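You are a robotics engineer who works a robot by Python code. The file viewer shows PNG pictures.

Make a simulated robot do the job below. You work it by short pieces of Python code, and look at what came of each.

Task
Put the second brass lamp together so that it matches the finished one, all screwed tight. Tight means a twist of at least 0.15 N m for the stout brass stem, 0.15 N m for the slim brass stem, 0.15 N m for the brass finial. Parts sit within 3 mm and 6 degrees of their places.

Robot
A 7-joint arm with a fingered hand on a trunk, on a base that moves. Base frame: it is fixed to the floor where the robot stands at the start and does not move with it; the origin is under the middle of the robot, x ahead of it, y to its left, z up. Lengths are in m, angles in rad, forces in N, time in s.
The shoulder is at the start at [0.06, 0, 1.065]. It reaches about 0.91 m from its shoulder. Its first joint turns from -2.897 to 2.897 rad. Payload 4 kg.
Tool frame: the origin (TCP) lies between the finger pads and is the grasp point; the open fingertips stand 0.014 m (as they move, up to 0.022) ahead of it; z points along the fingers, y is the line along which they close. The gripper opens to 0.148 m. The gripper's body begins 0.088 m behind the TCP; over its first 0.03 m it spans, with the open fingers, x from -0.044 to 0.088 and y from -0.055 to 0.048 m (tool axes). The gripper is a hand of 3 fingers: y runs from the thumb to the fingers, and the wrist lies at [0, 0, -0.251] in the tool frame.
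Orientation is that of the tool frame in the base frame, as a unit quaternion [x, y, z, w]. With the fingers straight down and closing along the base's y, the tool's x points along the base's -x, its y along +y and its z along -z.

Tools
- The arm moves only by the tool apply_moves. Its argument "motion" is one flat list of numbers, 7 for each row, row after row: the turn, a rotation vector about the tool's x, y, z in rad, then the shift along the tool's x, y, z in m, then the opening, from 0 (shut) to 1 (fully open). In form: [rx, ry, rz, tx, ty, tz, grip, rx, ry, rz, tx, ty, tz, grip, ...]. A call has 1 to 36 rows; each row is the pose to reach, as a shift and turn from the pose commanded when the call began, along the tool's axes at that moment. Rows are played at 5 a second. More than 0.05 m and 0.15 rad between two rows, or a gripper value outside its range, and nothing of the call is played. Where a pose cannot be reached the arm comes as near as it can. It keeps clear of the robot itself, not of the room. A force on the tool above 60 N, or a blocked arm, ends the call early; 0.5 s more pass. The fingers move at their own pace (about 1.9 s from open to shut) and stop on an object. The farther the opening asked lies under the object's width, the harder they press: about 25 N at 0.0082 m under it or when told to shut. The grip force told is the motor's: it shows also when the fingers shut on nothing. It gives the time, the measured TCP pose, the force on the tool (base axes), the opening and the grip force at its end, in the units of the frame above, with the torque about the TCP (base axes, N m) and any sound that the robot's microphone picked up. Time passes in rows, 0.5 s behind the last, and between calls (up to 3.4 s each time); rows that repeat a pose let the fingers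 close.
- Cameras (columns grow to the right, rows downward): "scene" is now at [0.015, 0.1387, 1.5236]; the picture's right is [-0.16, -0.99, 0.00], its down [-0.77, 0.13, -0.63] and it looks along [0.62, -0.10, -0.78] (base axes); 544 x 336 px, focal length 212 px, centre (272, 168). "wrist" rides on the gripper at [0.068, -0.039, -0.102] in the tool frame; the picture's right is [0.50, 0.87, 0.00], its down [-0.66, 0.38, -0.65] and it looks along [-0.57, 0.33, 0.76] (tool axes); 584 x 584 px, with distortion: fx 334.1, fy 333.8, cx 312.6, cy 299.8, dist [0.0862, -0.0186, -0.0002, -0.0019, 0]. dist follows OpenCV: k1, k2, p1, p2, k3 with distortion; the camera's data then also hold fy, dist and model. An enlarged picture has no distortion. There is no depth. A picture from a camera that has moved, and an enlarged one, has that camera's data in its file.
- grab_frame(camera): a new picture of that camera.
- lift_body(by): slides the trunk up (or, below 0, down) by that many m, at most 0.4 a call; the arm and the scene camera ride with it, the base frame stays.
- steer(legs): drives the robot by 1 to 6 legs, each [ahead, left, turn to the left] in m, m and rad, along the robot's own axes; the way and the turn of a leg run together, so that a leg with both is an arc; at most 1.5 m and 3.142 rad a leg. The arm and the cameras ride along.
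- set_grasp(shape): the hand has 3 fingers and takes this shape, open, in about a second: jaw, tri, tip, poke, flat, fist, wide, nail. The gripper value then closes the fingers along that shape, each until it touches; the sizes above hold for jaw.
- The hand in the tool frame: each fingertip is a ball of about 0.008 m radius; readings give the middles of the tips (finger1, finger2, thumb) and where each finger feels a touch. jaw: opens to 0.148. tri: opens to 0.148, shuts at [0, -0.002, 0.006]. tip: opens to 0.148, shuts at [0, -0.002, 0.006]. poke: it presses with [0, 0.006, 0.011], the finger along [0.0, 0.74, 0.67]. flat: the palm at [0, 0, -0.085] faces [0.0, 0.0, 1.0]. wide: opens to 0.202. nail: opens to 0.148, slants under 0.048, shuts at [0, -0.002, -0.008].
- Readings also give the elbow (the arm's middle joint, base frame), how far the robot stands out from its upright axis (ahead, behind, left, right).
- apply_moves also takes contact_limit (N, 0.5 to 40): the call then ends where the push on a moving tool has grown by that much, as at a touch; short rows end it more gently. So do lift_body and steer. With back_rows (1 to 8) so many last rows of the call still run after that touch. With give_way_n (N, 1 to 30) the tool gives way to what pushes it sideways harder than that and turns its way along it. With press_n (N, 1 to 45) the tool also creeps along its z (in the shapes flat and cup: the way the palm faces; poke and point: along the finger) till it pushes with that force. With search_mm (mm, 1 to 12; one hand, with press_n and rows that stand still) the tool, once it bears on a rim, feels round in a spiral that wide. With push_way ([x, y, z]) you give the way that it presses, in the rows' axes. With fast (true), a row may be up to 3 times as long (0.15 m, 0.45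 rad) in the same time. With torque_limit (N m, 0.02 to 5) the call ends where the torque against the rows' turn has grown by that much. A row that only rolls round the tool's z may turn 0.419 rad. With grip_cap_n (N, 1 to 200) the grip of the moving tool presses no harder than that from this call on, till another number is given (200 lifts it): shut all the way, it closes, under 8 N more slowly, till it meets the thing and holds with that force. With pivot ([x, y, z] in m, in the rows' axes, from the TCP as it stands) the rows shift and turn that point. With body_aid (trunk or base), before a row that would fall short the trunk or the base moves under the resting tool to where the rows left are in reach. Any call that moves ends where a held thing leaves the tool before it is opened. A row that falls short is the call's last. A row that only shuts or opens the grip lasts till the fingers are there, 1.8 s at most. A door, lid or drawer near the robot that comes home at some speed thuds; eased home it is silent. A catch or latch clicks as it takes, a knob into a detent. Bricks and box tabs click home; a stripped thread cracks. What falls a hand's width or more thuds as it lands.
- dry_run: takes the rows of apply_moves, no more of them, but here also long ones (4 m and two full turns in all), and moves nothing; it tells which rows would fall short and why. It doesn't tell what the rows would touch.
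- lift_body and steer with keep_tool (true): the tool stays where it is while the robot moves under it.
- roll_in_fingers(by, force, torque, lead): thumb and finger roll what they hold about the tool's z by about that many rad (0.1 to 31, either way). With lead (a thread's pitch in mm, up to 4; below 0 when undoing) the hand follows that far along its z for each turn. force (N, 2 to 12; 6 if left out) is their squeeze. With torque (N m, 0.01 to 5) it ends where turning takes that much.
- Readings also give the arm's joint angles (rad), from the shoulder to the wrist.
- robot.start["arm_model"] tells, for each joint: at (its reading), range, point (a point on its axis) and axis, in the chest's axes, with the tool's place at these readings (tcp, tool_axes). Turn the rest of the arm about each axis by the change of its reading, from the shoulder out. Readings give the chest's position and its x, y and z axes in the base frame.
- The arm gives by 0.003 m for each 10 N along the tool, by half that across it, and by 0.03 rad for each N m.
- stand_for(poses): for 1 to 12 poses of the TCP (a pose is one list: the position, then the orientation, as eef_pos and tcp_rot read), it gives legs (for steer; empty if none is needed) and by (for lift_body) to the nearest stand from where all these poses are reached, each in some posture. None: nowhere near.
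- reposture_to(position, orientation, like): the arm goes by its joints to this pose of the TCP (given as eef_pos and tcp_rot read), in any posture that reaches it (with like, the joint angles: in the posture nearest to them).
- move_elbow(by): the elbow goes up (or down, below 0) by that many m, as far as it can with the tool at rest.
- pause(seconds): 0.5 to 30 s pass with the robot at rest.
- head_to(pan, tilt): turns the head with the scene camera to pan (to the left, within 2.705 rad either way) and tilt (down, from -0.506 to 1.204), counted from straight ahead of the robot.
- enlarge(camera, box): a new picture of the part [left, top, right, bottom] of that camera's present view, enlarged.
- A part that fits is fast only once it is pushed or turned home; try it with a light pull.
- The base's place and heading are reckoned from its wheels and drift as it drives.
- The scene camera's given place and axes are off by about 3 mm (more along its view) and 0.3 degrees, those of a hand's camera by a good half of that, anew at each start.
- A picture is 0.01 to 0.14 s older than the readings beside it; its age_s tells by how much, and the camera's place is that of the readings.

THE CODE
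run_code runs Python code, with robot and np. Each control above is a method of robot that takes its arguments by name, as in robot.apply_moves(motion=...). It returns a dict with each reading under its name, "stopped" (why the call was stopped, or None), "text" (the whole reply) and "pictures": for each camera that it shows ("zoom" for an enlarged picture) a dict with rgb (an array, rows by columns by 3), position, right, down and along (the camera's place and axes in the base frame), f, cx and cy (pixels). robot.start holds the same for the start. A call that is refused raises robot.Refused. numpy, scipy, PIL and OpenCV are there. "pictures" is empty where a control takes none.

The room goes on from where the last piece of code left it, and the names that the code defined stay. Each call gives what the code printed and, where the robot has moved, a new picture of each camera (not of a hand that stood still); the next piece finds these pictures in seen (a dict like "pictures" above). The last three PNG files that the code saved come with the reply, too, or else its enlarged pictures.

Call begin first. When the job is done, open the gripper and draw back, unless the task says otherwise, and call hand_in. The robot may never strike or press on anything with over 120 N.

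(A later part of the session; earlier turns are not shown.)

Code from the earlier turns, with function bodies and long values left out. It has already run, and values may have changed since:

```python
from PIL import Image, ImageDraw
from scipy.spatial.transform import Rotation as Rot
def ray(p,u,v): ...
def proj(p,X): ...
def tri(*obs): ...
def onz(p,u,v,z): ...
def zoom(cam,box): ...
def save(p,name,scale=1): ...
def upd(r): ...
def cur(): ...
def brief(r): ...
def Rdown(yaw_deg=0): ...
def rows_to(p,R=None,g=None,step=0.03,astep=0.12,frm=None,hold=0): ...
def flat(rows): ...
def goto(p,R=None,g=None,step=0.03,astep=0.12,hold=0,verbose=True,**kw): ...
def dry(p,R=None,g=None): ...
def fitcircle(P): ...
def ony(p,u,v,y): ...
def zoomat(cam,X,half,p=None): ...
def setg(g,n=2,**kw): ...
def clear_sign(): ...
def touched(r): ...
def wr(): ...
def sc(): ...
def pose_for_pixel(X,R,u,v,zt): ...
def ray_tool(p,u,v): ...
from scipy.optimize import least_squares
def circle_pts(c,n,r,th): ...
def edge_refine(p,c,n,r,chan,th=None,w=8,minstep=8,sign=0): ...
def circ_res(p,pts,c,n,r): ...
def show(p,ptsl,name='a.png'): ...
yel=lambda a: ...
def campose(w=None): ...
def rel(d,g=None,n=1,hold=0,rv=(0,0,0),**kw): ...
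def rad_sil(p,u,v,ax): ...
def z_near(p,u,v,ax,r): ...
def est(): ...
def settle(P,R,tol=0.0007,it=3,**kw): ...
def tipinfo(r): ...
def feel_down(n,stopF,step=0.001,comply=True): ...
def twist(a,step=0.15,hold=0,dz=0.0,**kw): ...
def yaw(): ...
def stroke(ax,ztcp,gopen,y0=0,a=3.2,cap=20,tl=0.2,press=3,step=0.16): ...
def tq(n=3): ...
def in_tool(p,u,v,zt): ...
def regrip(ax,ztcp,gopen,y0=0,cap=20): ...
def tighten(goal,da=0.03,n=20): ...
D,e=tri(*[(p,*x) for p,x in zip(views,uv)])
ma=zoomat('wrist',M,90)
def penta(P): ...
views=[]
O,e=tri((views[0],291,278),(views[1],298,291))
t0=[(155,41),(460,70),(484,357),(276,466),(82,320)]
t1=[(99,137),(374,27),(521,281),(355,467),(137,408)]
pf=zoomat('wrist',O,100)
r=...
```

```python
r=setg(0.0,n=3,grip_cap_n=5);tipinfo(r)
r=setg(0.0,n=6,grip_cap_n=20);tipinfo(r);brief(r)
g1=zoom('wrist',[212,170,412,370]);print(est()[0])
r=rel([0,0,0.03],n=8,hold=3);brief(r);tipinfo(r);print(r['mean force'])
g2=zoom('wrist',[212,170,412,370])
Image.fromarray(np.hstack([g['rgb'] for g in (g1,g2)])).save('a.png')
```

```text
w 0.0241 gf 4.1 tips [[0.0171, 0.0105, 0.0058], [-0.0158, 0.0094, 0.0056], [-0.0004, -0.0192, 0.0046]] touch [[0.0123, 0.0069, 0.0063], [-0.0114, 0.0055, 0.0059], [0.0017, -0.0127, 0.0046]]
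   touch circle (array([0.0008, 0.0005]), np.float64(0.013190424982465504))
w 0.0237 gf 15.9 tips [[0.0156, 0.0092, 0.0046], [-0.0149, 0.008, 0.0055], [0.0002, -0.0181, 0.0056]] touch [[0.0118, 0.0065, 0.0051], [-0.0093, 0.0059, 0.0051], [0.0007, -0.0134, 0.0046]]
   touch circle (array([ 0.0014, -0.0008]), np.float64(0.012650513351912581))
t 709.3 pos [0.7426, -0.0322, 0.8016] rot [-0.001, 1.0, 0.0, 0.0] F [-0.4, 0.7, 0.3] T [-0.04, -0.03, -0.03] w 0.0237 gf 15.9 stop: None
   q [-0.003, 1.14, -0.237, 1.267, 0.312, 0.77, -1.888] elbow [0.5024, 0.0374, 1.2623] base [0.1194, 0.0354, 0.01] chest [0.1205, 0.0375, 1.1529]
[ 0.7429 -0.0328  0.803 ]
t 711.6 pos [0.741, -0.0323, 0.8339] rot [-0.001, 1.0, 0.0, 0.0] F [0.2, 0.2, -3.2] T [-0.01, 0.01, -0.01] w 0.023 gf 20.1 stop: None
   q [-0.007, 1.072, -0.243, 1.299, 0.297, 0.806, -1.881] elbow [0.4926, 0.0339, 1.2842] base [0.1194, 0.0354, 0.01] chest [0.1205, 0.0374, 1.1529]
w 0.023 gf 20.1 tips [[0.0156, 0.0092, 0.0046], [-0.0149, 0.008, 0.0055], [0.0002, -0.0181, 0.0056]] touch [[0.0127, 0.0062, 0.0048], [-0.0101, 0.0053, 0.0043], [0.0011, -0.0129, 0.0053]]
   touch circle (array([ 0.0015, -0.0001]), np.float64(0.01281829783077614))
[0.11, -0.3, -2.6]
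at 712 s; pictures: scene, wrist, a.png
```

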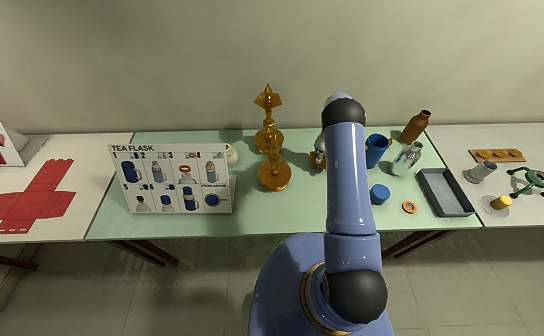

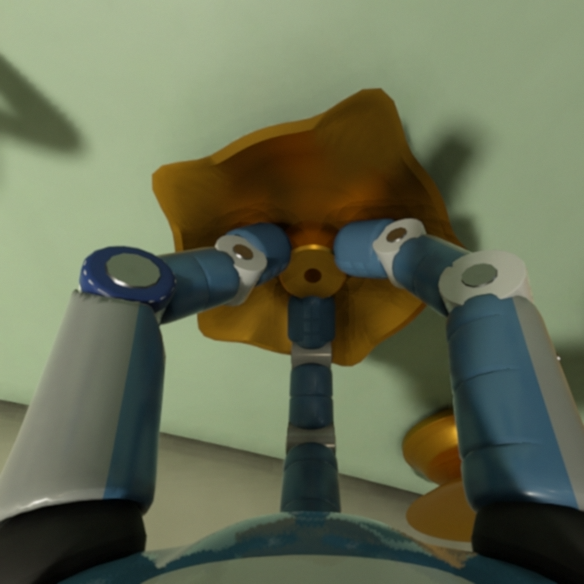

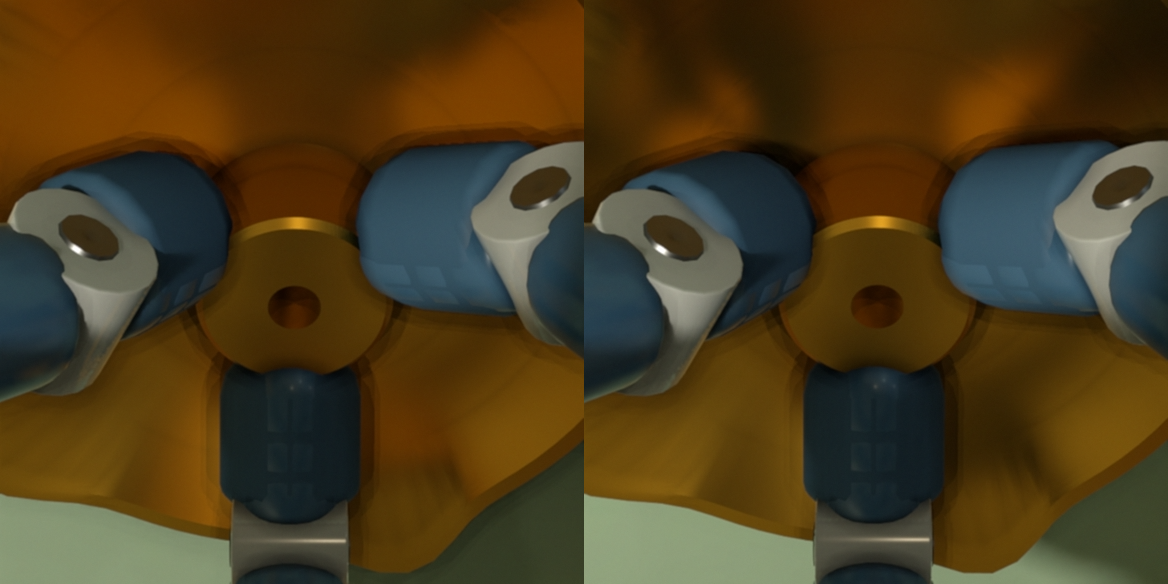

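```python
R=Rdown(-20.1)
r=goto([0.72,-0.03,0.95],Rdown(0),step=0.015,verbose=False)
r=goto([0.66,0.0,1.135],R,step=0.015,verbose=False)
g2=zoom('wrist',[212,170,412,370]);
off=in_tool(g2,293,306,0.0007);print(off)
P=D-R.apply([off[0],off[1],0]);print(P)
r=goto([P[0],P[1],1.135],R,step=0.015)
r=goto([P[0],P[1],1.11],R,step=0.008)
settle([P[0],P[1],1.108],R)
g3=zoom('wrist',[212,170,412,370]);w=wr()
s=zoomat('scene',[D[0],D[1],1.07],45)
```

```text
[ 0.0018 -0.0007  0.0007]
[0.6577 0.1824 1.0769]
t 720.6 pos [0.6573, 0.1852, 1.1343] rot [0.173, 0.985, 0.001, -0.002] F [0.7, 0.1, -2.6] T [-0.03, -0.06, 0.02] w 0.0226 gf 20.0 stop: None
   q [-0.51, 0.466, -0.325, 1.401, 0.154, 1.302, -1.035] elbow [0.3443, 0.1195, 1.4382] base [0.1194, 0.0354, 0.01] chest [0.1204, 0.039, 1.1527]
t 721.9 pos [0.657, 0.1824, 1.1106] rot [0.175, 0.985, 0.002, -0.002] F [-0.3, -0.5, -2.1] T [-0.03, -0.03, -0.01] w 0.0236 gf 19.8 stop: None
   q [-0.531, 0.48, -0.36, 1.463, 0.178, 1.234, -1.061] elbow [0.3476, 0.1211, 1.4367] base [0.1194, 0.0354, 0.01] chest [0.1204, 0.0391, 1.153]
settled [0.6584 0.182  1.1089] [0.1889 0.1552 0.0154]
at 724 s; pictures: scene, wrist, 987_zoom.png, 997_zoom.png, 1000_zoom.png
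```

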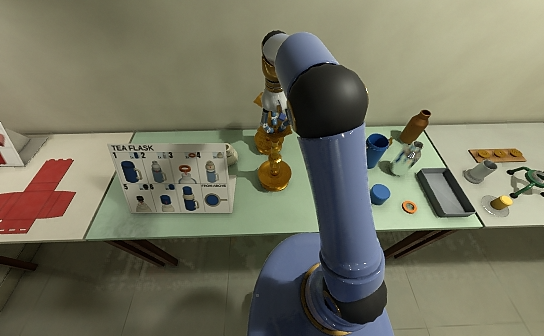

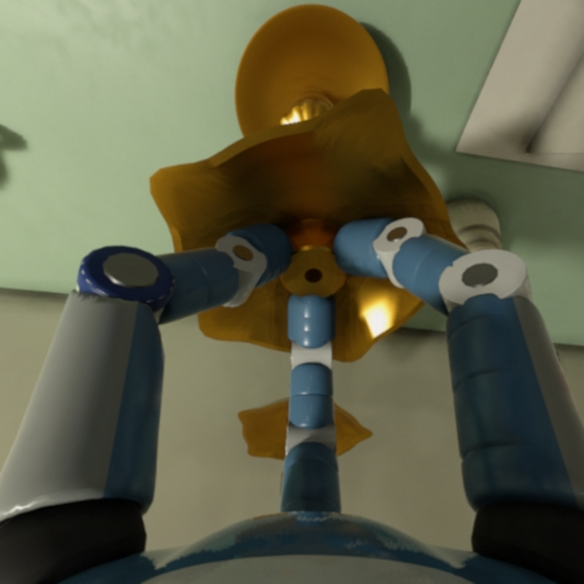

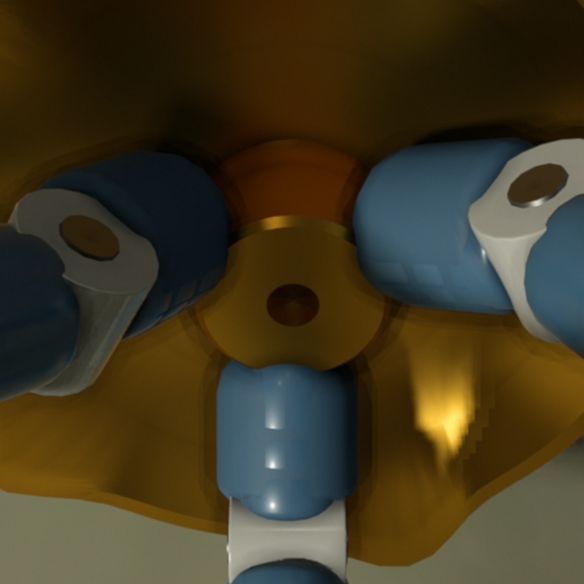

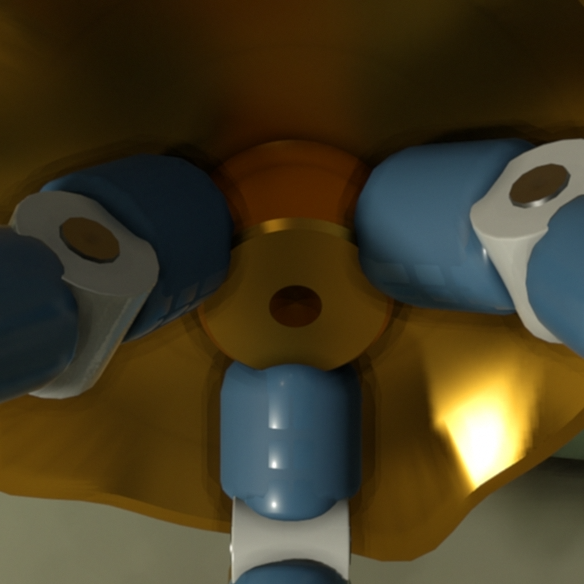

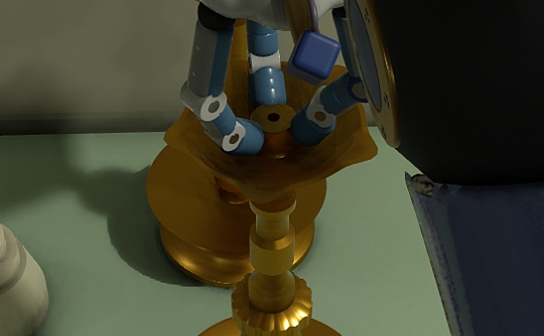

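```python
gz=zoom('wrist',[140,60,460,380])
p0,R0=campose(gz)
# spout tips as they lay on the table, moved with the hand
tips=np.array([onz(views[1],u,v,0.80) for u,v in t1])-np.array([0.7421,-0.033,0.803])
hole=p0+R0.apply(off)
pred=hole+Rot.from_euler('z',-20.1,degrees=True).apply(tips)
print(proj(gz,pred),proj(gz,hole))
show(gz,[proj(gz,pred),proj(gz,hole)],'a.png')
Image.open('a.png').resize((1168,1168),Image.LANCZOS).save('a.png')
```

```text
[[ 22.504  206.9415]
 [428.354   55.3798]
 [611.3164 372.5684]
 [384.5686 554.7052]
 [114.1126 502.4072]] [[313.3277 387.7784]]
at 724 s; pictures: a.png
```

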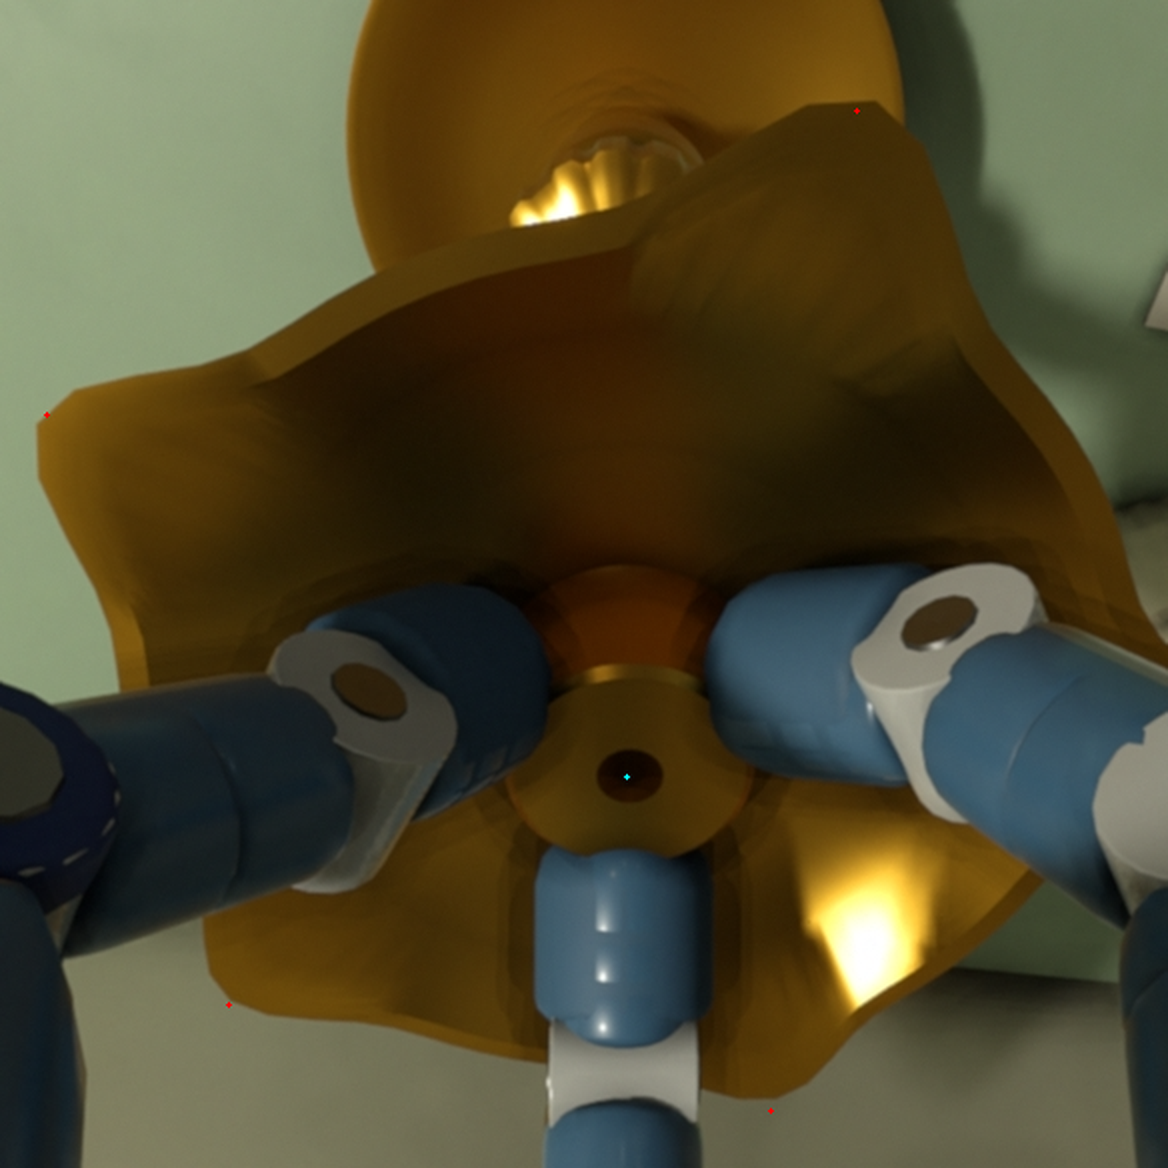

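```python
obs=np.array([(38,424),(877,101),(775,1097),(230,1003),(630,776)])/2
angs=np.radians(np.array([-95,-167,49,-23])-20.1)
mod=np.vstack([np.c_[0.0615*np.cos(angs),0.0615*np.sin(angs),-0.003*np.ones(4)],[0,0,0]])
f=least_squares(lambda x:(proj(gz,x[:3]+Rot.from_rotvec(x[3:]).apply(mod))-obs).ravel(),np.r_[hole,0,0,0],x_scale=[.001]*3+[.01]*3)
print(f.x[:3],f.x[:3]-p0,np.degrees(f.x[3:]),f.fun)
bot=f.x[:3]+Rot.from_rotvec(f.x[3:]).apply([0,0,-0.023]);print('bottom',bot,'stud',D,'cam pose',p0,'eef',cur()[0])
```

```text
[0.6576 0.1821 1.109 ] [-0.0022  0.0003 -0.001 ] [-1.2975  0.5705 -0.0302] [-0.7047  0.6347  0.3497  0.6618  0.3592  1.0868 -0.0758 -0.3947  0.1549 -2.1865]
bottom [0.6573 0.1816 1.086 ] stud [0.6558 0.1823 1.0769] cam pose [0.6598 0.1818 1.1099] eef [0.657  0.1821 1.1079]
at 724 s; pictures: none, as the robot has not moved
```

```python
r=rel([-0.0002,0,0],rv=np.radians([1.2,-0.5,0]),hold=1)
r=feel_down(44,0.0)
g3=zoom('wrist',[212,170,412,370])
```

```text
[0.6585 0.182  1.1073] [-0.06, -0.03, -3.09] [0.4, -0.1, -2.3] [-0.05, -0.02, 0.02]
[0.6575 0.1832 1.1053] [-0.11, 0.02, -3.27] [1.0, -0.1, -4.0] [0.03, -0.02, 0.03]
[0.6574 0.183  1.1048] [0.07, 0.17, -3.17] [0.4, 0.1, -2.1] [0.01, 0.0, 0.01]
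[0.6588 0.182  1.104 ] [0.09, 0.14, -2.82] [0.4, 0.4, -3.6] [-0.03, 0.02, 0.03]
[0.6588 0.182  1.104 ] [0.09, 0.19, -2.9] [-0.2, 0.1, -3.8] [-0.02, -0.01, -0.03]
[0.6583 0.1821 1.1033] [-0.35, 0.17, -2.88] [0.3, 0.2, -2.6] [-0.01, -0.02, 0.01]
[0.6583 0.1828 1.1025] [0.12, 0.24, -3.08] [0.5, 0.3, -1.8] [-0.01, -0.01, -0.02]
[0.6586 0.183  1.1022] [0.22, -0.1, -2.95] [0.5, 0.1, -3.2] [0.0, 0.03, 0.01]
[0.6585 0.1826 1.0997] [-0.01, 0.09, -2.88] [0.5, 0.7, -2.8] [0.03, 0.01, -0.02]
[0.6585 0.1825 1.0997] [0.16, 0.2, -2.91] [0.0, -0.7, -2.0] [-0.02, 0.02, 0.06]
[0.6587 0.1828 1.0983] [-0.18, -0.1, -2.96] [0.4, 0.5, -3.3] [0.02, 0.0, -0.01]
[0.6585 0.1825 1.0973] [0.24, 0.0, -3.33] [-0.7, -0.6, -3.5] [0.03, 0.0, -0.02]
[0.6579 0.1826 1.0957] [-0.23, 0.09, -2.76] [-0.1, 0.2, -2.8] [0.02, -0.01, 0.03]
[0.6583 0.1832 1.0941] [-0.3, -0.12, -1.92] [0.3, 0.6, -2.1] [0.0, 0.0, -0.02]
[0.658  0.1817 1.094 ] [-1.08, -0.25, -2.26] [-1.3, -0.6, -3.0] [-0.03, 0.01, 0.04]
[0.6579 0.1818 1.094 ] [-1.36, -0.28, -2.69] [-0.2, -1.1, -2.4] [-0.03, 0.03, -0.01]
[0.658  0.1828 1.0935] [-1.43, -0.59, -2.55] [-1.6, -0.4, -1.9] [0.0, 0.0, 0.01]
[0.6576 0.1823 1.0915] [-1.48, -0.18, -2.47] [-0.5, -0.9, -2.6] [-0.03, 0.02, 0.03]
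[0.6582 0.1827 1.0903] [-1.3, -0.17, -2.48] [-1.6, -1.1, -3.0] [0.0, 0.0, -0.03]
[0.6577 0.1829 1.0888] [-1.18, -0.09, -2.56] [-0.5, 0.6, -2.6] [0.01, -0.01, -0.02]
[0.6583 0.1822 1.0879] [-2.45, -0.36, -1.91] [-2.9, 0.0, -2.1] [0.02, 0.06, 0.0]
[0.6573 0.1829 1.0871] [-1.5, -0.44, -2.29] [-1.6, -0.3, -2.6] [-0.03, 0.0, -0.01]
[0.658  0.1831 1.0862] [-1.12, -0.55, -2.66] [-0.9, -1.6, -2.9] [-0.02, 0.01, 0.03]
[0.6577 0.1827 1.0847] [-0.82, -0.35, -2.84] [-1.2, -0.7, -3.3] [0.0, 0.0, -0.03]
[0.6574 0.1834 1.0835] [-0.81, -0.66, -2.54] [-0.5, -0.9, -2.7] [-0.02, 0.05, 0.01]
[0.6574 0.1834 1.0835] [-1.06, -0.63, -2.69] [-0.6, -0.9, -2.5] [0.01, -0.02, -0.01]
[0.6572 0.1828 1.0828] [-0.99, -0.67, -2.81] [-1.4, -0.3, -3.1] [-0.06, 0.04, 0.01]
[0.6575 0.1828 1.0811] [-0.9, -0.75, -2.34] [-0.6, -0.4, -2.5] [0.0, 0.03, 0.01]
[0.6579 0.1829 1.0793] [-0.61, -0.81, -2.85] [-1.3, -0.5, -2.6] [0.0, 0.01, -0.01]
[0.657  0.1823 1.079 ] [-0.57, -0.86, -2.58] [-1.0, -1.1, -2.9] [0.01, 0.02, 0.01]
[0.657  0.1823 1.079 ] [-1.11, -0.78, -2.65] [-0.5, -0.7, -2.6] [-0.04, -0.01, 0.0]
[0.6582 0.1829 1.0774] [-1.04, -0.68, -2.35] [-1.0, -0.1, -2.8] [0.02, 0.01, 0.01]
[0.6584 0.1822 1.0754] [-1.01, -0.43, -2.44] [-1.3, -0.9, -2.5] [-0.02, 0.0, 0.0]
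[0.6576 0.1828 1.0749] [-1.34, -0.7, -2.77] [-1.7, -0.5, -3.4] [-0.02, 0.01, -0.02]
[0.6583 0.1825 1.0738] [-1.03, -1.03, -2.76] [-0.3, -1.0, -2.3] [-0.02, 0.02, -0.01]
[0.658  0.183  1.0725] [-0.6, -0.84, -3.58] [-0.8, -0.4, -3.0] [-0.06, 0.01, 0.02]
[0.6579 0.183  1.0725] [-1.17, -0.69, -2.61] [-0.3, -1.4, -2.9] [-0.02, 0.01, 0.01]
[0.6581 0.1826 1.0714] [-0.85, -0.95, -2.7] [-0.6, -0.6, -3.3] [-0.02, 0.01, 0.03]
[0.6575 0.1829 1.0699] [-1.1, -0.82, -2.44] [-1.5, -0.4, -2.5] [-0.01, -0.02, -0.03]
[0.6575 0.1833 1.069 ] [-0.82, -0.81, -2.58] [0.1, -0.6, -3.0] [0.0, -0.01, 0.0]
[0.6588 0.1825 1.0663] [-0.74, -0.43, -2.43] [-0.9, -0.6, -2.7] [0.0, 0.0, -0.02]
[0.6582 0.1831 1.0665] [-0.81, -0.32, -1.4] [-1.5, 0.1, -1.0] [0.01, -0.03, 0.02]
[0.6582 0.1831 1.0666] [-0.79, -0.46, -1.25] [-0.6, 0.1, -2.2] [-0.03, -0.02, 0.02]
[0.6582 0.1831 1.0663] [-0.24, -0.39, 2.55] [-1.0, -0.2, 1.9] [0.03, -0.04, -0.03]
at 773 s; pictures: scene, wrist, 1092_zoom.png
```

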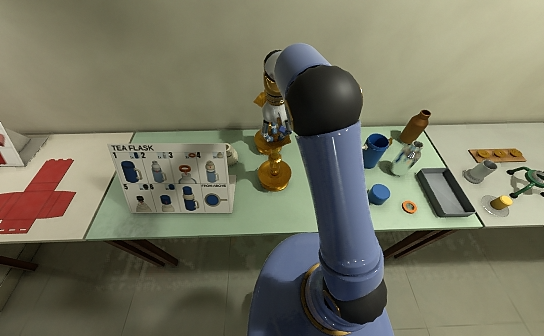

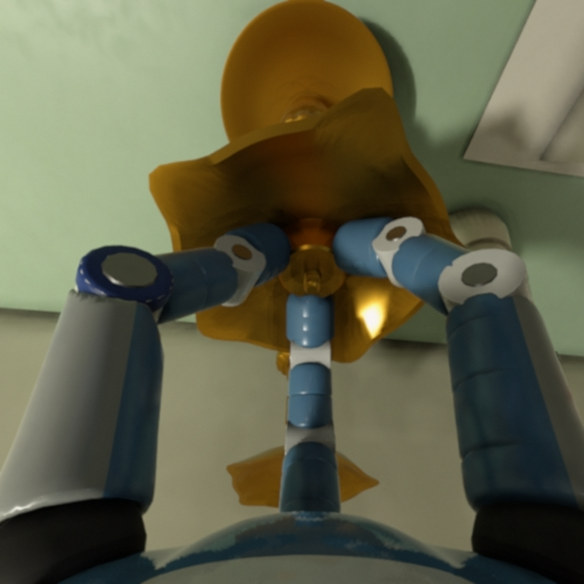

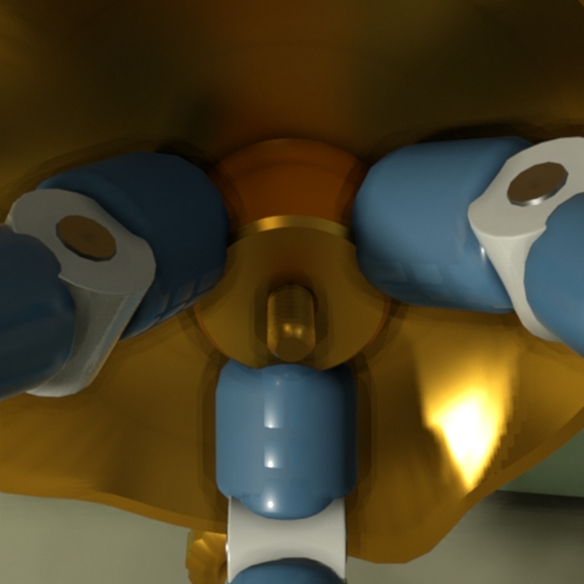

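```python
r=rel([0,0,0.001],hold=1)
r=setg(0.235,n=3);brief(r);print(r.get('touch'))
r=rel([0,0,0.03],n=8);brief(r)
r=goto([D[0],D[1],1.15],Rdown(-30),g=0.5,hold=1)
ga=zoomat('wrist',D,150)
gb=zoomat('wrist',D,49)
```

```text
t 776.2 pos [0.6575, 0.1835, 1.0666] rot [0.174, 0.985, 0.01, 0.0] F [0.5, -0.4, -0.3] T [-0.03, 0.03, -0.02] w 0.0351 gf 0.0 stop: None
   q [-0.513, 0.515, -0.333, 1.55, 0.202, 1.101, -1.082] elbow [0.3526, 0.1276, 1.4288] base [0.1194, 0.0354, 0.01] chest [0.1203, 0.0391, 1.153]
None
t 778.3 pos [0.6579, 0.183, 1.0961] rot [0.174, 0.985, 0.011, 0.0] F [-0.1, -0.8, 1.0] T [0.01, 0.03, 0.0] w 0.0349 gf 0.2 stop: None
   q [-0.511, 0.483, -0.335, 1.501, 0.187, 1.178, -1.068] elbow [0.3496, 0.1202, 1.4352] base [0.1194, 0.0354, 0.01] chest [0.1203, 0.0391, 1.153]
t 779.3 pos [0.6542, 0.182, 1.15] rot [0.259, 0.966, 0.0, 0.001] F [0.1, 0.0, 0.5] T [-0.02, 0.05, -0.01] w 0.0737 gf 0.1 stop: None
   q [-0.543, 0.45, -0.372, 1.388, 0.162, 1.333, -0.867] elbow [0.3379, 0.1184, 1.4422] base [0.1194, 0.0354, 0.01] chest [0.1202, 0.0391, 1.153]
at 779 s; pictures: scene, wrist, 1099_zoom.png, 1101_zoom.png
```

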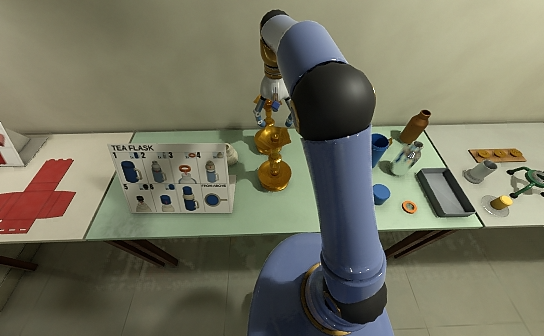

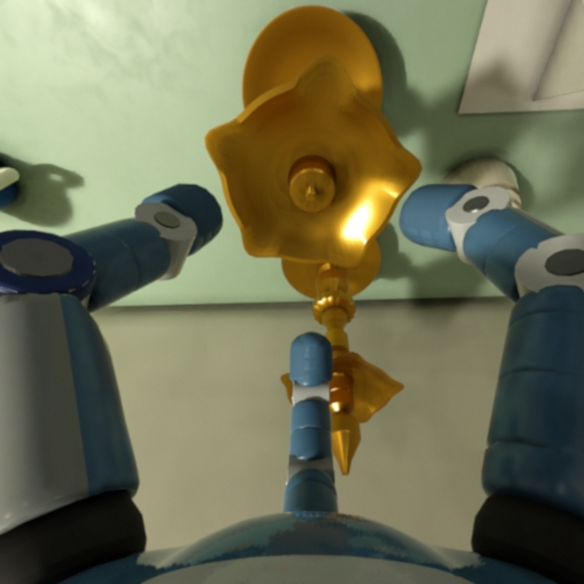

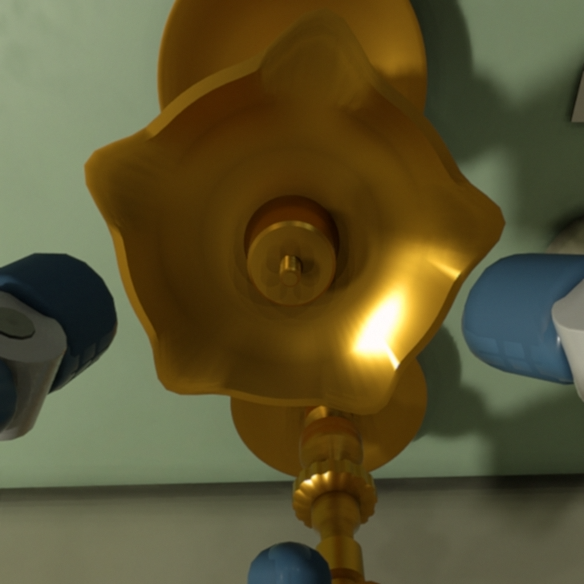

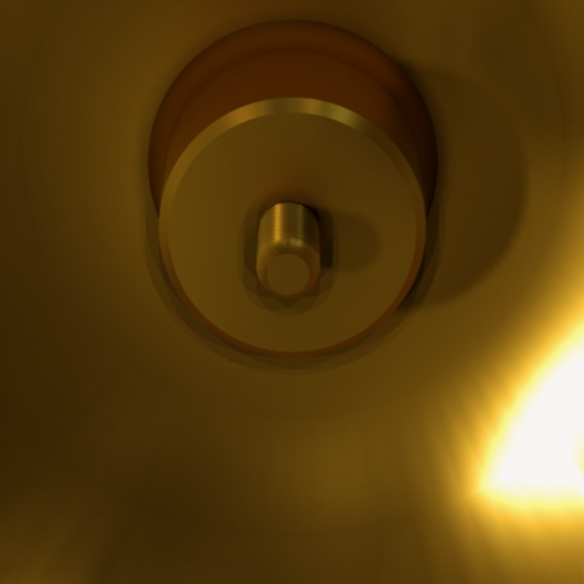

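```python
print('bowl',penta([onz(ga,u,v,1.065) for u,v in [(87,165),(326,10),(504,219),(376,413),(166,387)]]))
r=goto([0.60,0.03,1.16],Rdown(-30),g=0.6,verbose=False)
r=upd(robot.steer(legs=[[0.0,-0.38,0.0],[0.085,0,0]]));brief(r)
r=goto([0.78,-0.40,1.12],Rdown(-30),hold=1)
w=wr()
```

```text
bowl (array([0.6544, 0.1828]), np.float64(0.06052598178310324), array([-116.1146,  172.5094,  101.6822,   28.0149,  -44.6358]), np.float64(28.29075245393226))
t 784.8 pos [0.6907, -0.3569, 1.1576] rot [0.256, 0.967, 0.0, 0.0] F [0.4, 0.3, 0.5] T [0.04, 0.03, -0.02] w 0.088 gf 0.1 stop: None
   q [-0.347, 0.216, -0.443, 1.689, 0.096, 1.257, -1.152] elbow [0.372, -0.3279, 1.4744] base [0.2089, -0.3531, 0.02] chest [0.2102, -0.352, 1.1524]
t 786.1 pos [0.7791, -0.3998, 1.1203] rot [0.26, 0.966, 0.0, 0.001] F [0.0, 0.1, -0.2] T [0.02, 0.02, -0.01] w 0.088 gf 0.0 stop: None
   q [-0.168, 0.531, -0.424, 1.368, 0.218, 1.288, -1.293] elbow [0.4652, -0.33, 1.4235] base [0.2085, -0.3531, 0.02] chest [0.2078, -0.3522, 1.1534]
at 786 s; pictures: scene, wrist
```

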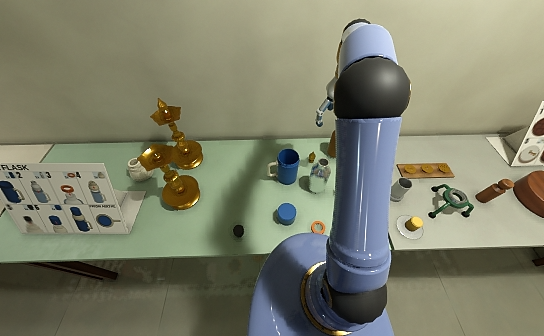

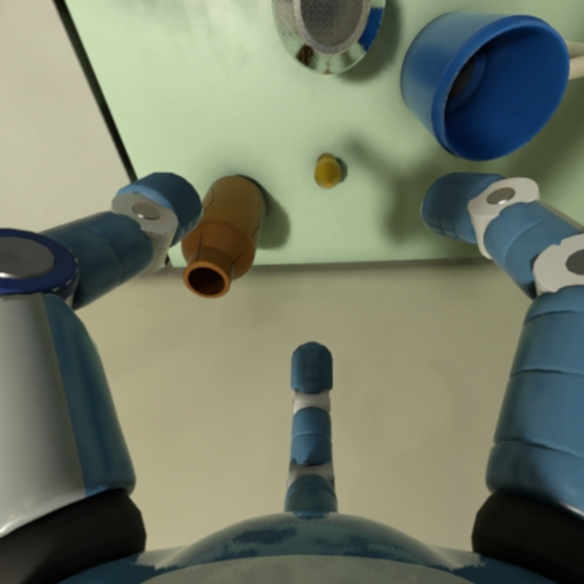

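```python
wA=w;sA=sc()
fa=zoom('wrist',[278,120,378,220])
r=goto([0.80,-0.32,1.12],Rdown(-100),hold=1)
wB=wr()
X=onz(wA,328,172,0.82);print(X)
fb=zoomat('wrist',X,50,wB)
sz=zoom('scene',[265,125,355,205])
```

```text
t 788.7 pos [0.7999, -0.3201, 1.12] rot [0.766, 0.642, -0.001, -0.003] F [0.0, 0.2, -0.9] T [0.02, -0.01, 0.0] w 0.088 gf 0.1 stop: None
   q [-0.426, 0.637, -0.642, 1.265, 0.374, 1.361, -0.003] elbow [0.4811, -0.2756, 1.4098] base [0.2086, -0.3531, 0.02] chest [0.2081, -0.3524, 1.1537]
[ 0.8489 -0.3799  0.82  ]
at 789 s; pictures: scene, wrist, 1109_zoom.png, 1112_zoom.png, 1113_zoom.png
```

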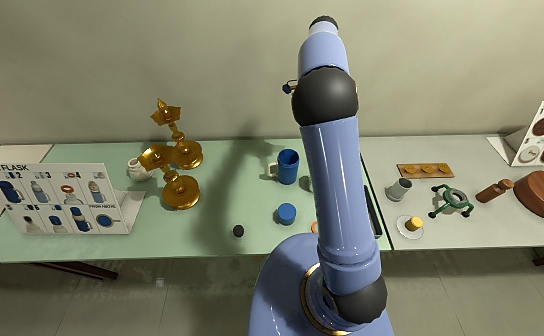

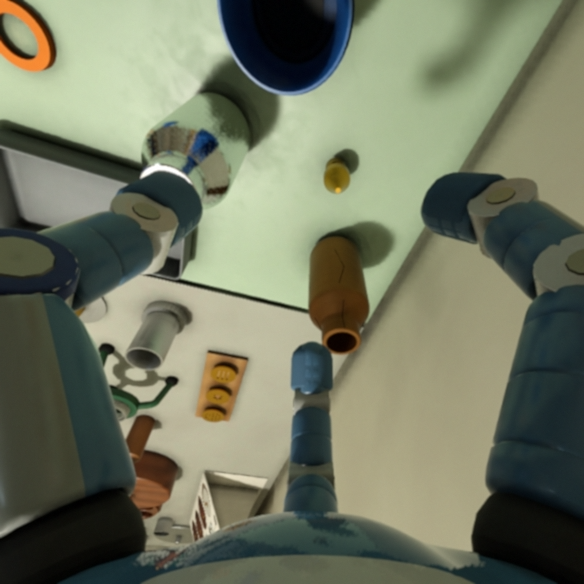

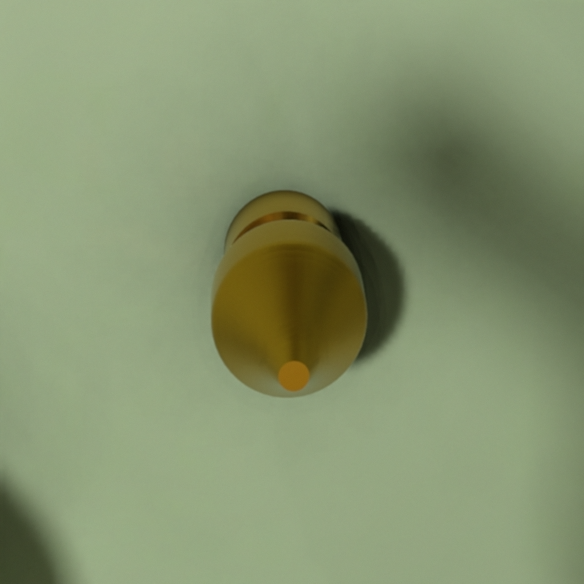

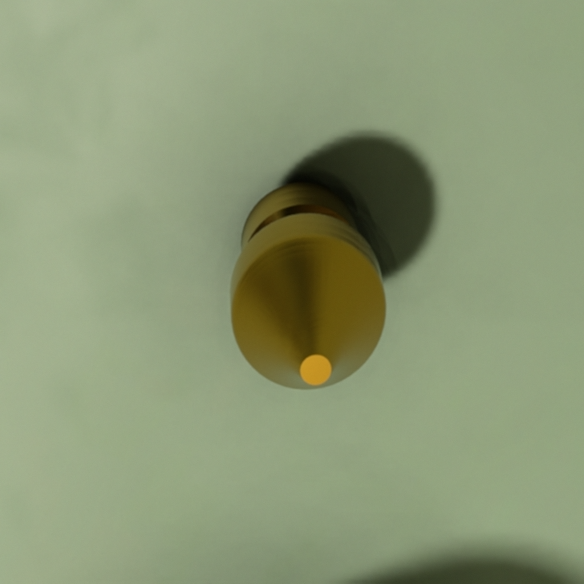

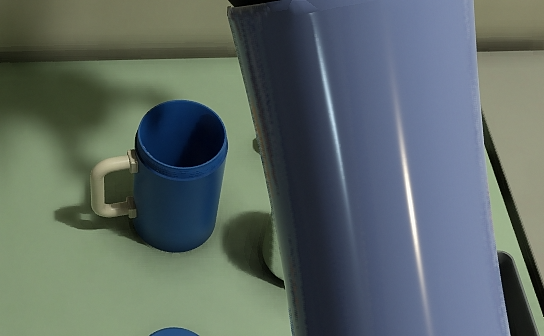

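```python
Fi,e=tri((fa,293.5,376),(fb,315.5,369.5));print('finial',Fi,e)
for vv,rr in ((190,0.0125),(211,0.0125),(220,0.016),(243,0.016)): print(vv,z_near(fa,287,vv,Fi,rr))
print(rad_sil(fa,211,320,Fi),rad_sil(fa,367,320,Fi),rad_sil(fa,225,245,Fi))
cop,e=tri((wA,206,279),(wB,342,340));print('copper',cop,e)
mug,e=tri((wA,506,86),(sz,182,134));print('mug',mug,e,fitcircle([onz(wA,u,v,mug[2]) for u,v in [(443,120),(490,160),(571,70),(530,17),(465,50)]]))
st,e=tri((sA,320,162),(wB,168,180));print('steel',st,e, onz(wA,328,5,0.97))
print('back edge',onz(wA,300,262,0.78),onz(wB,480,140,0.78))
for n,X in (('copper',cop),('mug',mug),('steel',st)):
    d=X[:2]-Fi[:2];print(n,np.linalg.norm(d),np.degrees(np.arctan2(d[1],d[0])))
```

```text
finial [ 0.8515 -0.381   0.8549] [0.0008, 0.0008]
190 0.7831
211 0.7967
220 0.8131
243 0.8265
(0.0153, 0.8238) (0.0159, 0.8338) (0.012, 0.7791)
copper [ 0.9008 -0.502   0.9623] [0.0012, 0.0012]
mug [ 0.7506 -0.2605  0.9395] [0.0027, 0.0027] (array([ 0.7552, -0.2627]), np.float64(0.042159096525752476), np.float64(0.0013065404865897044))
steel [ 0.7053 -0.3747  0.9715] [0.0011, 0.0011] [ 0.7053 -0.3895  0.97  ]
back edge [ 1.0041 -0.4184  0.78  ] [ 1.0061 -0.2956  0.78  ]
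copper 0.13065809936922762 -67.83954816490662
mug 0.1572218429722952 129.94159659941857
steel 0.14631331445804824 177.52945874459678
at 789 s; pictures: none, as the robot has not moved
```

```python
R=Rdown(-150)
r=goto([Fi[0],Fi[1],1.08],R,g=0.36,astep=0.15)
r=upd(robot.move_elbow(by=0.06));brief(r)
r=goto([Fi[0],Fi[1],0.99],R,step=0.015)
r=goto([Fi[0],Fi[1],0.90],R,step=0.008,contact_limit=3)
fc=zoomat('wrist',Fi,70)
```

```text
t 790.4 pos [0.8504, -0.3809, 1.0823] rot [0.965, 0.261, 0.001, 0.004] F [-0.2, -0.4, -0.5] T [0.03, 0.01, 0.0] w 0.0539 gf 0.0 stop: None
   q [-0.3, 0.878, -0.784, 1.037, 0.576, 1.419, 0.702] elbow [0.5393, -0.2894, 1.3469] base [0.2086, -0.3531, 0.02] chest [0.2075, -0.3523, 1.1528]
t 791.4 pos [0.8501, -0.3806, 1.0822] rot [0.965, 0.261, 0.001, 0.004] F [0.6, 0.7, -0.8] T [0.02, -0.01, 0.01] w 0.0541 gf 0.0 stop: None
   q [-0.147, 0.796, -0.428, 1.037, 0.302, 1.361, 0.836] elbow [0.5293, -0.323, 1.363] base [0.2086, -0.3531, 0.02] chest [0.2083, -0.3523, 1.1523]
t 793.2 pos [0.8545, -0.3816, 0.9894] rot [0.965, 0.261, 0.0, -0.002] F [-0.4, 0.1, 0.0] T [0.0, 0.0, -0.03] w 0.0541 gf 0.1 stop: None
   q [-0.14, 0.888, -0.393, 1.157, 0.333, 1.155, 0.808] elbow [0.5499, -0.3214, 1.3392] base [0.2086, -0.3531, 0.02] chest [0.2083, -0.3524, 1.1523]
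t 797.3 pos [0.8498, -0.3793, 0.8982] rot [0.967, 0.256, 0.001, -0.001] F [0.1, -2.0, -0.5] T [-0.01, 0.0, 0.01] w 0.0541 gf 0.1 stop: None
   q [-0.131, 1.005, -0.356, 1.223, 0.367, 0.974, 0.792] elbow [0.5697, -0.318, 1.3003] base [0.2086, -0.3531, 0.02] chest [0.2082, -0.3524, 1.1523]
at 797 s; pictures: scene, wrist, 1120_zoom.png
```

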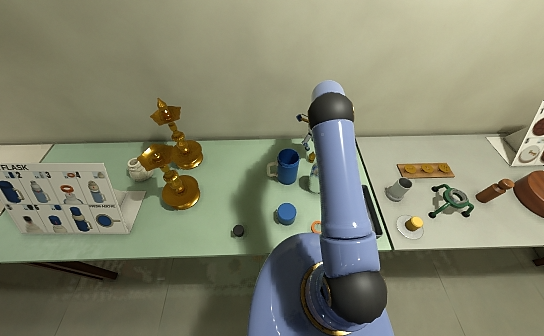

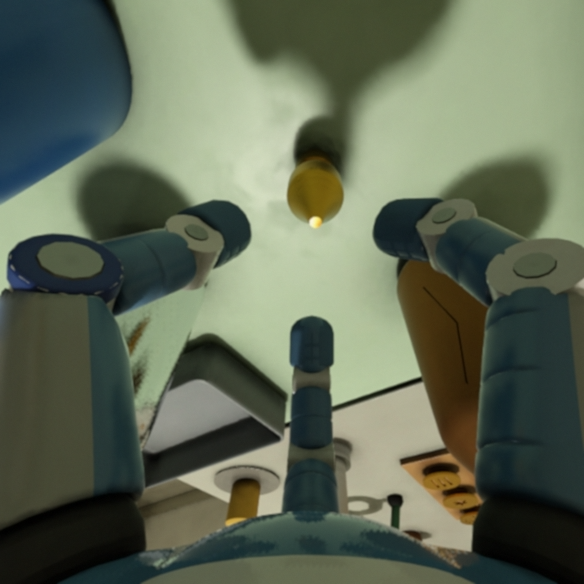

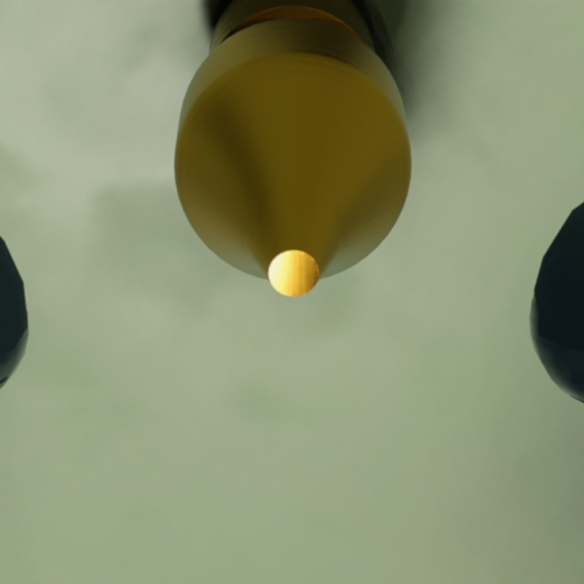

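```python
Fi,e=tri((fa,293.5,376),(fb,315.5,369.5),(fc,293.5,273));print('finial',Fi,e)
for vv,rr in ((5,0.0125),(20,0.0158),(54,0.0158)): print(vv,z_near(fc,293,vv,Fi,rr))
r=goto([Fi[0],Fi[1],0.85],R,step=0.008,contact_limit=3)
settle([Fi[0],Fi[1],0.85],R)
fd=zoomat('wrist',Fi-[0,0,0.035],90)
for vv in range(0,1): pass
print(proj(fd,[[Fi[0],Fi[1],z] for z in (0.78,0.81,0.825,0.855)]))
```

```text
finial [ 0.8521 -0.381   0.8529] [0.0006, 0.0012, 0.0006]
5 0.7957
20 0.8119
54 0.8244
t 799.6 pos [0.852, -0.3816, 0.8512] rot [0.966, 0.26, -0.001, -0.001] F [0.1, 0.1, 0.1] T [0.02, -0.01, 0.01] w 0.0541 gf 0.0 stop: None
   q [-0.11, 1.1, -0.333, 1.194, 0.38, 0.908, 0.777] elbow [0.5829, -0.3241, 1.2744] base [0.2086, -0.3531, 0.02] chest [0.2083, -0.3524, 1.1523]
settled [ 0.8532 -0.3812  0.8496] [-0.1882 -0.0315 -0.2784]
[[292.1252 172.8093]
 [291.0679 262.0531]
 [290.418  316.9019]
 [288.7668 456.2753]]
at 802 s; pictures: scene, wrist, 1131_zoom.png
```

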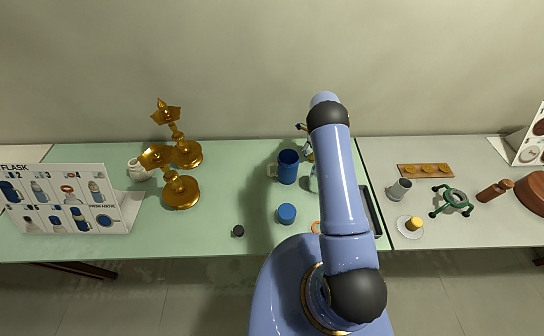

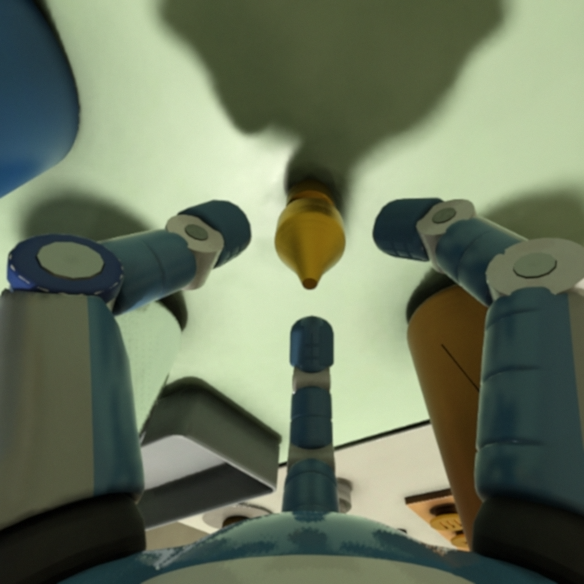

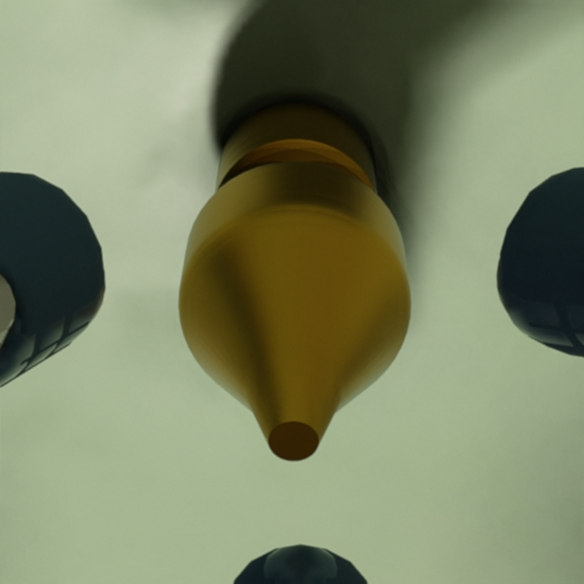

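```python
for vv,rr in ((103,0.0125),(140,0.0125),(162,0.0158),(208,0.0158)): print(vv,z_near(fd,295,vv,Fi,rr))
r=rel([-0.0005,0,-0.026],n=8,hold=1,contact_limit=3);brief(r)
settle([Fi[0],Fi[1],0.8235],R)
r=setg(0.27,n=2);print(r.get('touch'))
g0=zoom('wrist',[212,170,412,370])
r=setg(0.0,n=3,grip_cap_n=4);tipinfo(r)
r=setg(0.0,n=6,grip_cap_n=16);tipinfo(r);brief(r)
g1=zoom('wrist',[212,170,412,370]);pg=est()[0];print(pg)
r=rel([0,0,0.03],n=8,hold=3);brief(r);tipinfo(r);print(r['mean force'])
g2=zoom('wrist',[212,170,412,370])
Image.fromarray(np.hstack([g['rgb'][:,92:492] for g in (g0,g1,g2)])).save('a.png')
```

```text
103 0.7818
140 0.796
162 0.811
208 0.8246
t 803.8 pos [0.8508, -0.3813, 0.8231] rot [0.966, 0.257, -0.001, 0.002] F [0.3, 0.0, -0.5] T [-0.02, -0.01, 0.01] w 0.0541 gf 0.0 stop: None
   q [-0.108, 1.15, -0.325, 1.183, 0.387, 0.866, 0.784] elbow [0.5905, -0.3218, 1.2601] base [0.2086, -0.3531, 0.02] chest [0.2083, -0.3524, 1.1523]
settled [ 0.8523 -0.3805  0.8241] [-0.1966 -0.0107 -0.2669]
None
w 0.0284 gf 3.2 tips [[0.0179, 0.0096, 0.0055], [-0.02, 0.0113, 0.0055], [0.0001, -0.0219, 0.0067]] touch [[0.0119, 0.0072, 0.0055], [-0.0139, 0.0078, 0.0055], [-0.0009, -0.0169, 0.0058]]
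   touch circle (array([-0.0012, -0.0013]), np.float64(0.015613810114186341))
w 0.0284 gf 11.4 tips [[0.0175, 0.01, 0.0063], [-0.0183, 0.0111, 0.0061], [0.0007, -0.0204, 0.0041]] touch [[0.0117, 0.0067, 0.0058], [-0.0139, 0.008, 0.0057], [-0.0014, -0.0159, 0.0048]]
   touch circle (array([-0.0015, -0.0007]), np.float64(0.015161296411504332))
t 809.7 pos [0.8526, -0.3806, 0.8227] rot [0.966, 0.257, -0.002, 0.002] F [-0.2, 0.4, 0.6] T [-0.01, -0.01, 0.03] w 0.0284 gf 11.4 stop: None
   q [-0.108, 1.154, -0.325, 1.175, 0.386, 0.873, 0.785] elbow [0.5877, -0.3193, 1.2555] base [0.2086, -0.3531, 0.02] chest [0.2084, -0.3524, 1.1523]
[ 0.8525 -0.3806  0.8228]
t 812.0 pos [0.852, -0.3809, 0.8534] rot [0.966, 0.257, -0.002, 0.002] F [-0.9, 0.4, -2.0] T [0.03, 0.02, 0.02] w 0.0279 gf 16.0 stop: None
   q [-0.117, 1.093, -0.335, 1.199, 0.374, 0.911, 0.791] elbow [0.5826, -0.3176, 1.2754] base [0.2086, -0.3531, 0.02] chest [0.2084, -0.3524, 1.1523]
w 0.0279 gf 16.0 tips [[0.0168, 0.0099, 0.005], [-0.0184, 0.0099, 0.0048], [0.0007, -0.0204, 0.0041]] touch [[0.0121, 0.0073, 0.0061], [-0.015, 0.0084, 0.0059], [-0.0014, -0.0159, 0.0054]]
   touch circle (array([-0.0018, -0.0002]), np.float64(0.01575040973392044))
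[0.04, -0.02, -2.54]
at 812 s; pictures: scene, wrist, a.png
```

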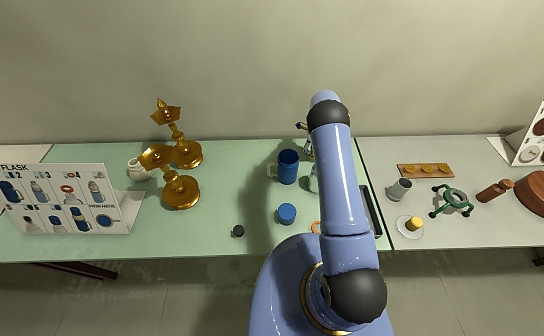

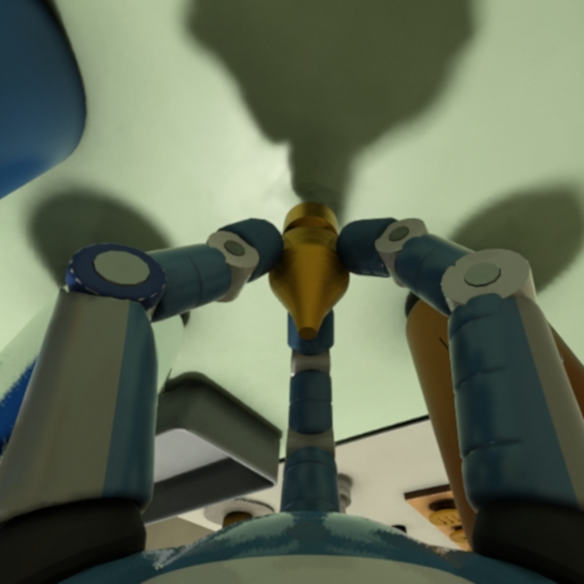

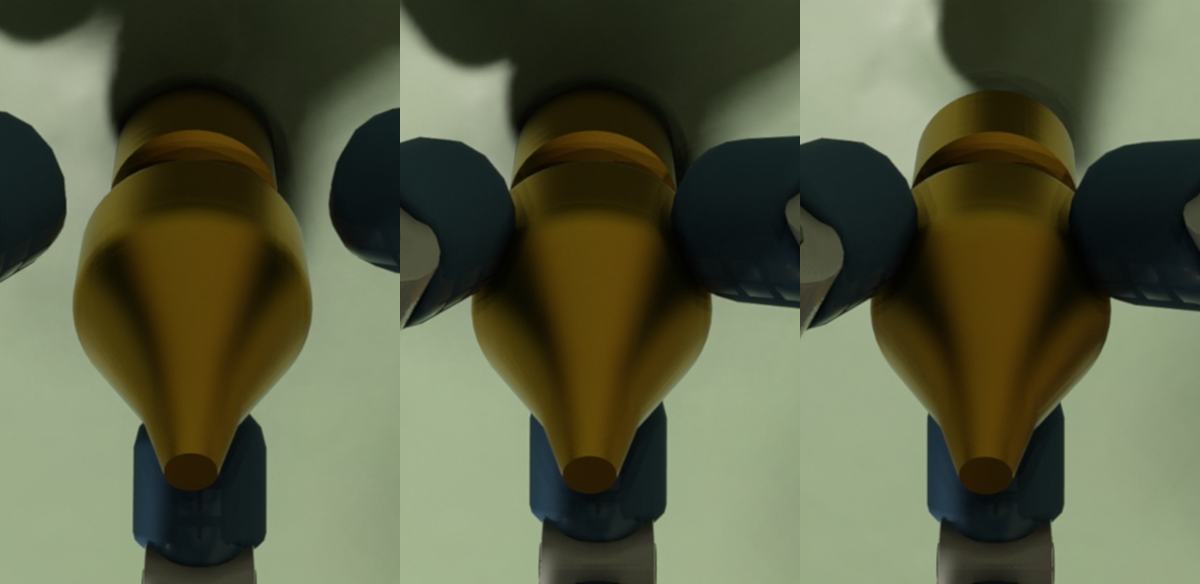

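```python
r=goto([Fi[0],Fi[1],1.07],R,step=0.015)
r=goto([0.68,-0.36,1.17],Rdown(-30),step=0.02,astep=0.12)
r=upd(robot.steer(legs=[[-0.085,0,0],[0.0,0.385,-0.012]]));brief(r);tipinfo(r)
sz=zoom('scene',[230,70,320,200])
```

```text
t 815.5 pos [0.8516, -0.3825, 1.0717] rot [0.966, 0.257, 0.002, -0.001] F [-0.7, -0.1, -3.0] T [0.01, 0.02, -0.04] w 0.0279 gf 15.5 stop: None
   q [-0.122, 0.803, -0.389, 1.044, 0.29, 1.342, 0.845] elbow [0.5331, -0.3291, 1.3663] base [0.2086, -0.3531, 0.02] chest [0.2086, -0.3524, 1.1523]
t 819.8 pos [0.6795, -0.3615, 1.1707] rot [0.256, 0.967, 0.001, 0.0] F [0.9, 0.5, -3.0] T [0.02, 0.01, 0.02] w 0.0271 gf 15.6 stop: None
   q [0.009, 0.166, -0.04, 1.695, 0.01, 1.283, -1.084] elbow [0.3617, -0.3516, 1.476] base [0.2086, -0.3531, 0.02] chest [0.2083, -0.3524, 1.1523]
t 823.5 pos [0.5891, 0.0164, 1.1691] rot [0.26, 0.965, 0.001, -0.002] F [-0.4, 0.6, -2.9] T [0.0, -0.01, -0.05] w 0.0283 gf 16.3 stop: None
   q [0.009, 0.166, -0.04, 1.693, 0.01, 1.283, -1.082] elbow [0.2686, 0.0287, 1.4796] base [0.117, 0.0245, 0.013] chest [0.1161, 0.0281, 1.1525]
w 0.0283 gf 16.3 tips [[0.0167, 0.0098, 0.006], [-0.0186, 0.0109, 0.0049], [0.0005, -0.021, 0.0052]] touch [[0.0116, 0.0075, 0.0054], [-0.0142, 0.0086, 0.005], [-0.0009, -0.0145, 0.0052]]
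   touch circle (array([-0.0016,  0.0005]), np.float64(0.014979704283921695))
at 824 s; pictures: scene, wrist, 1153_zoom.png
```

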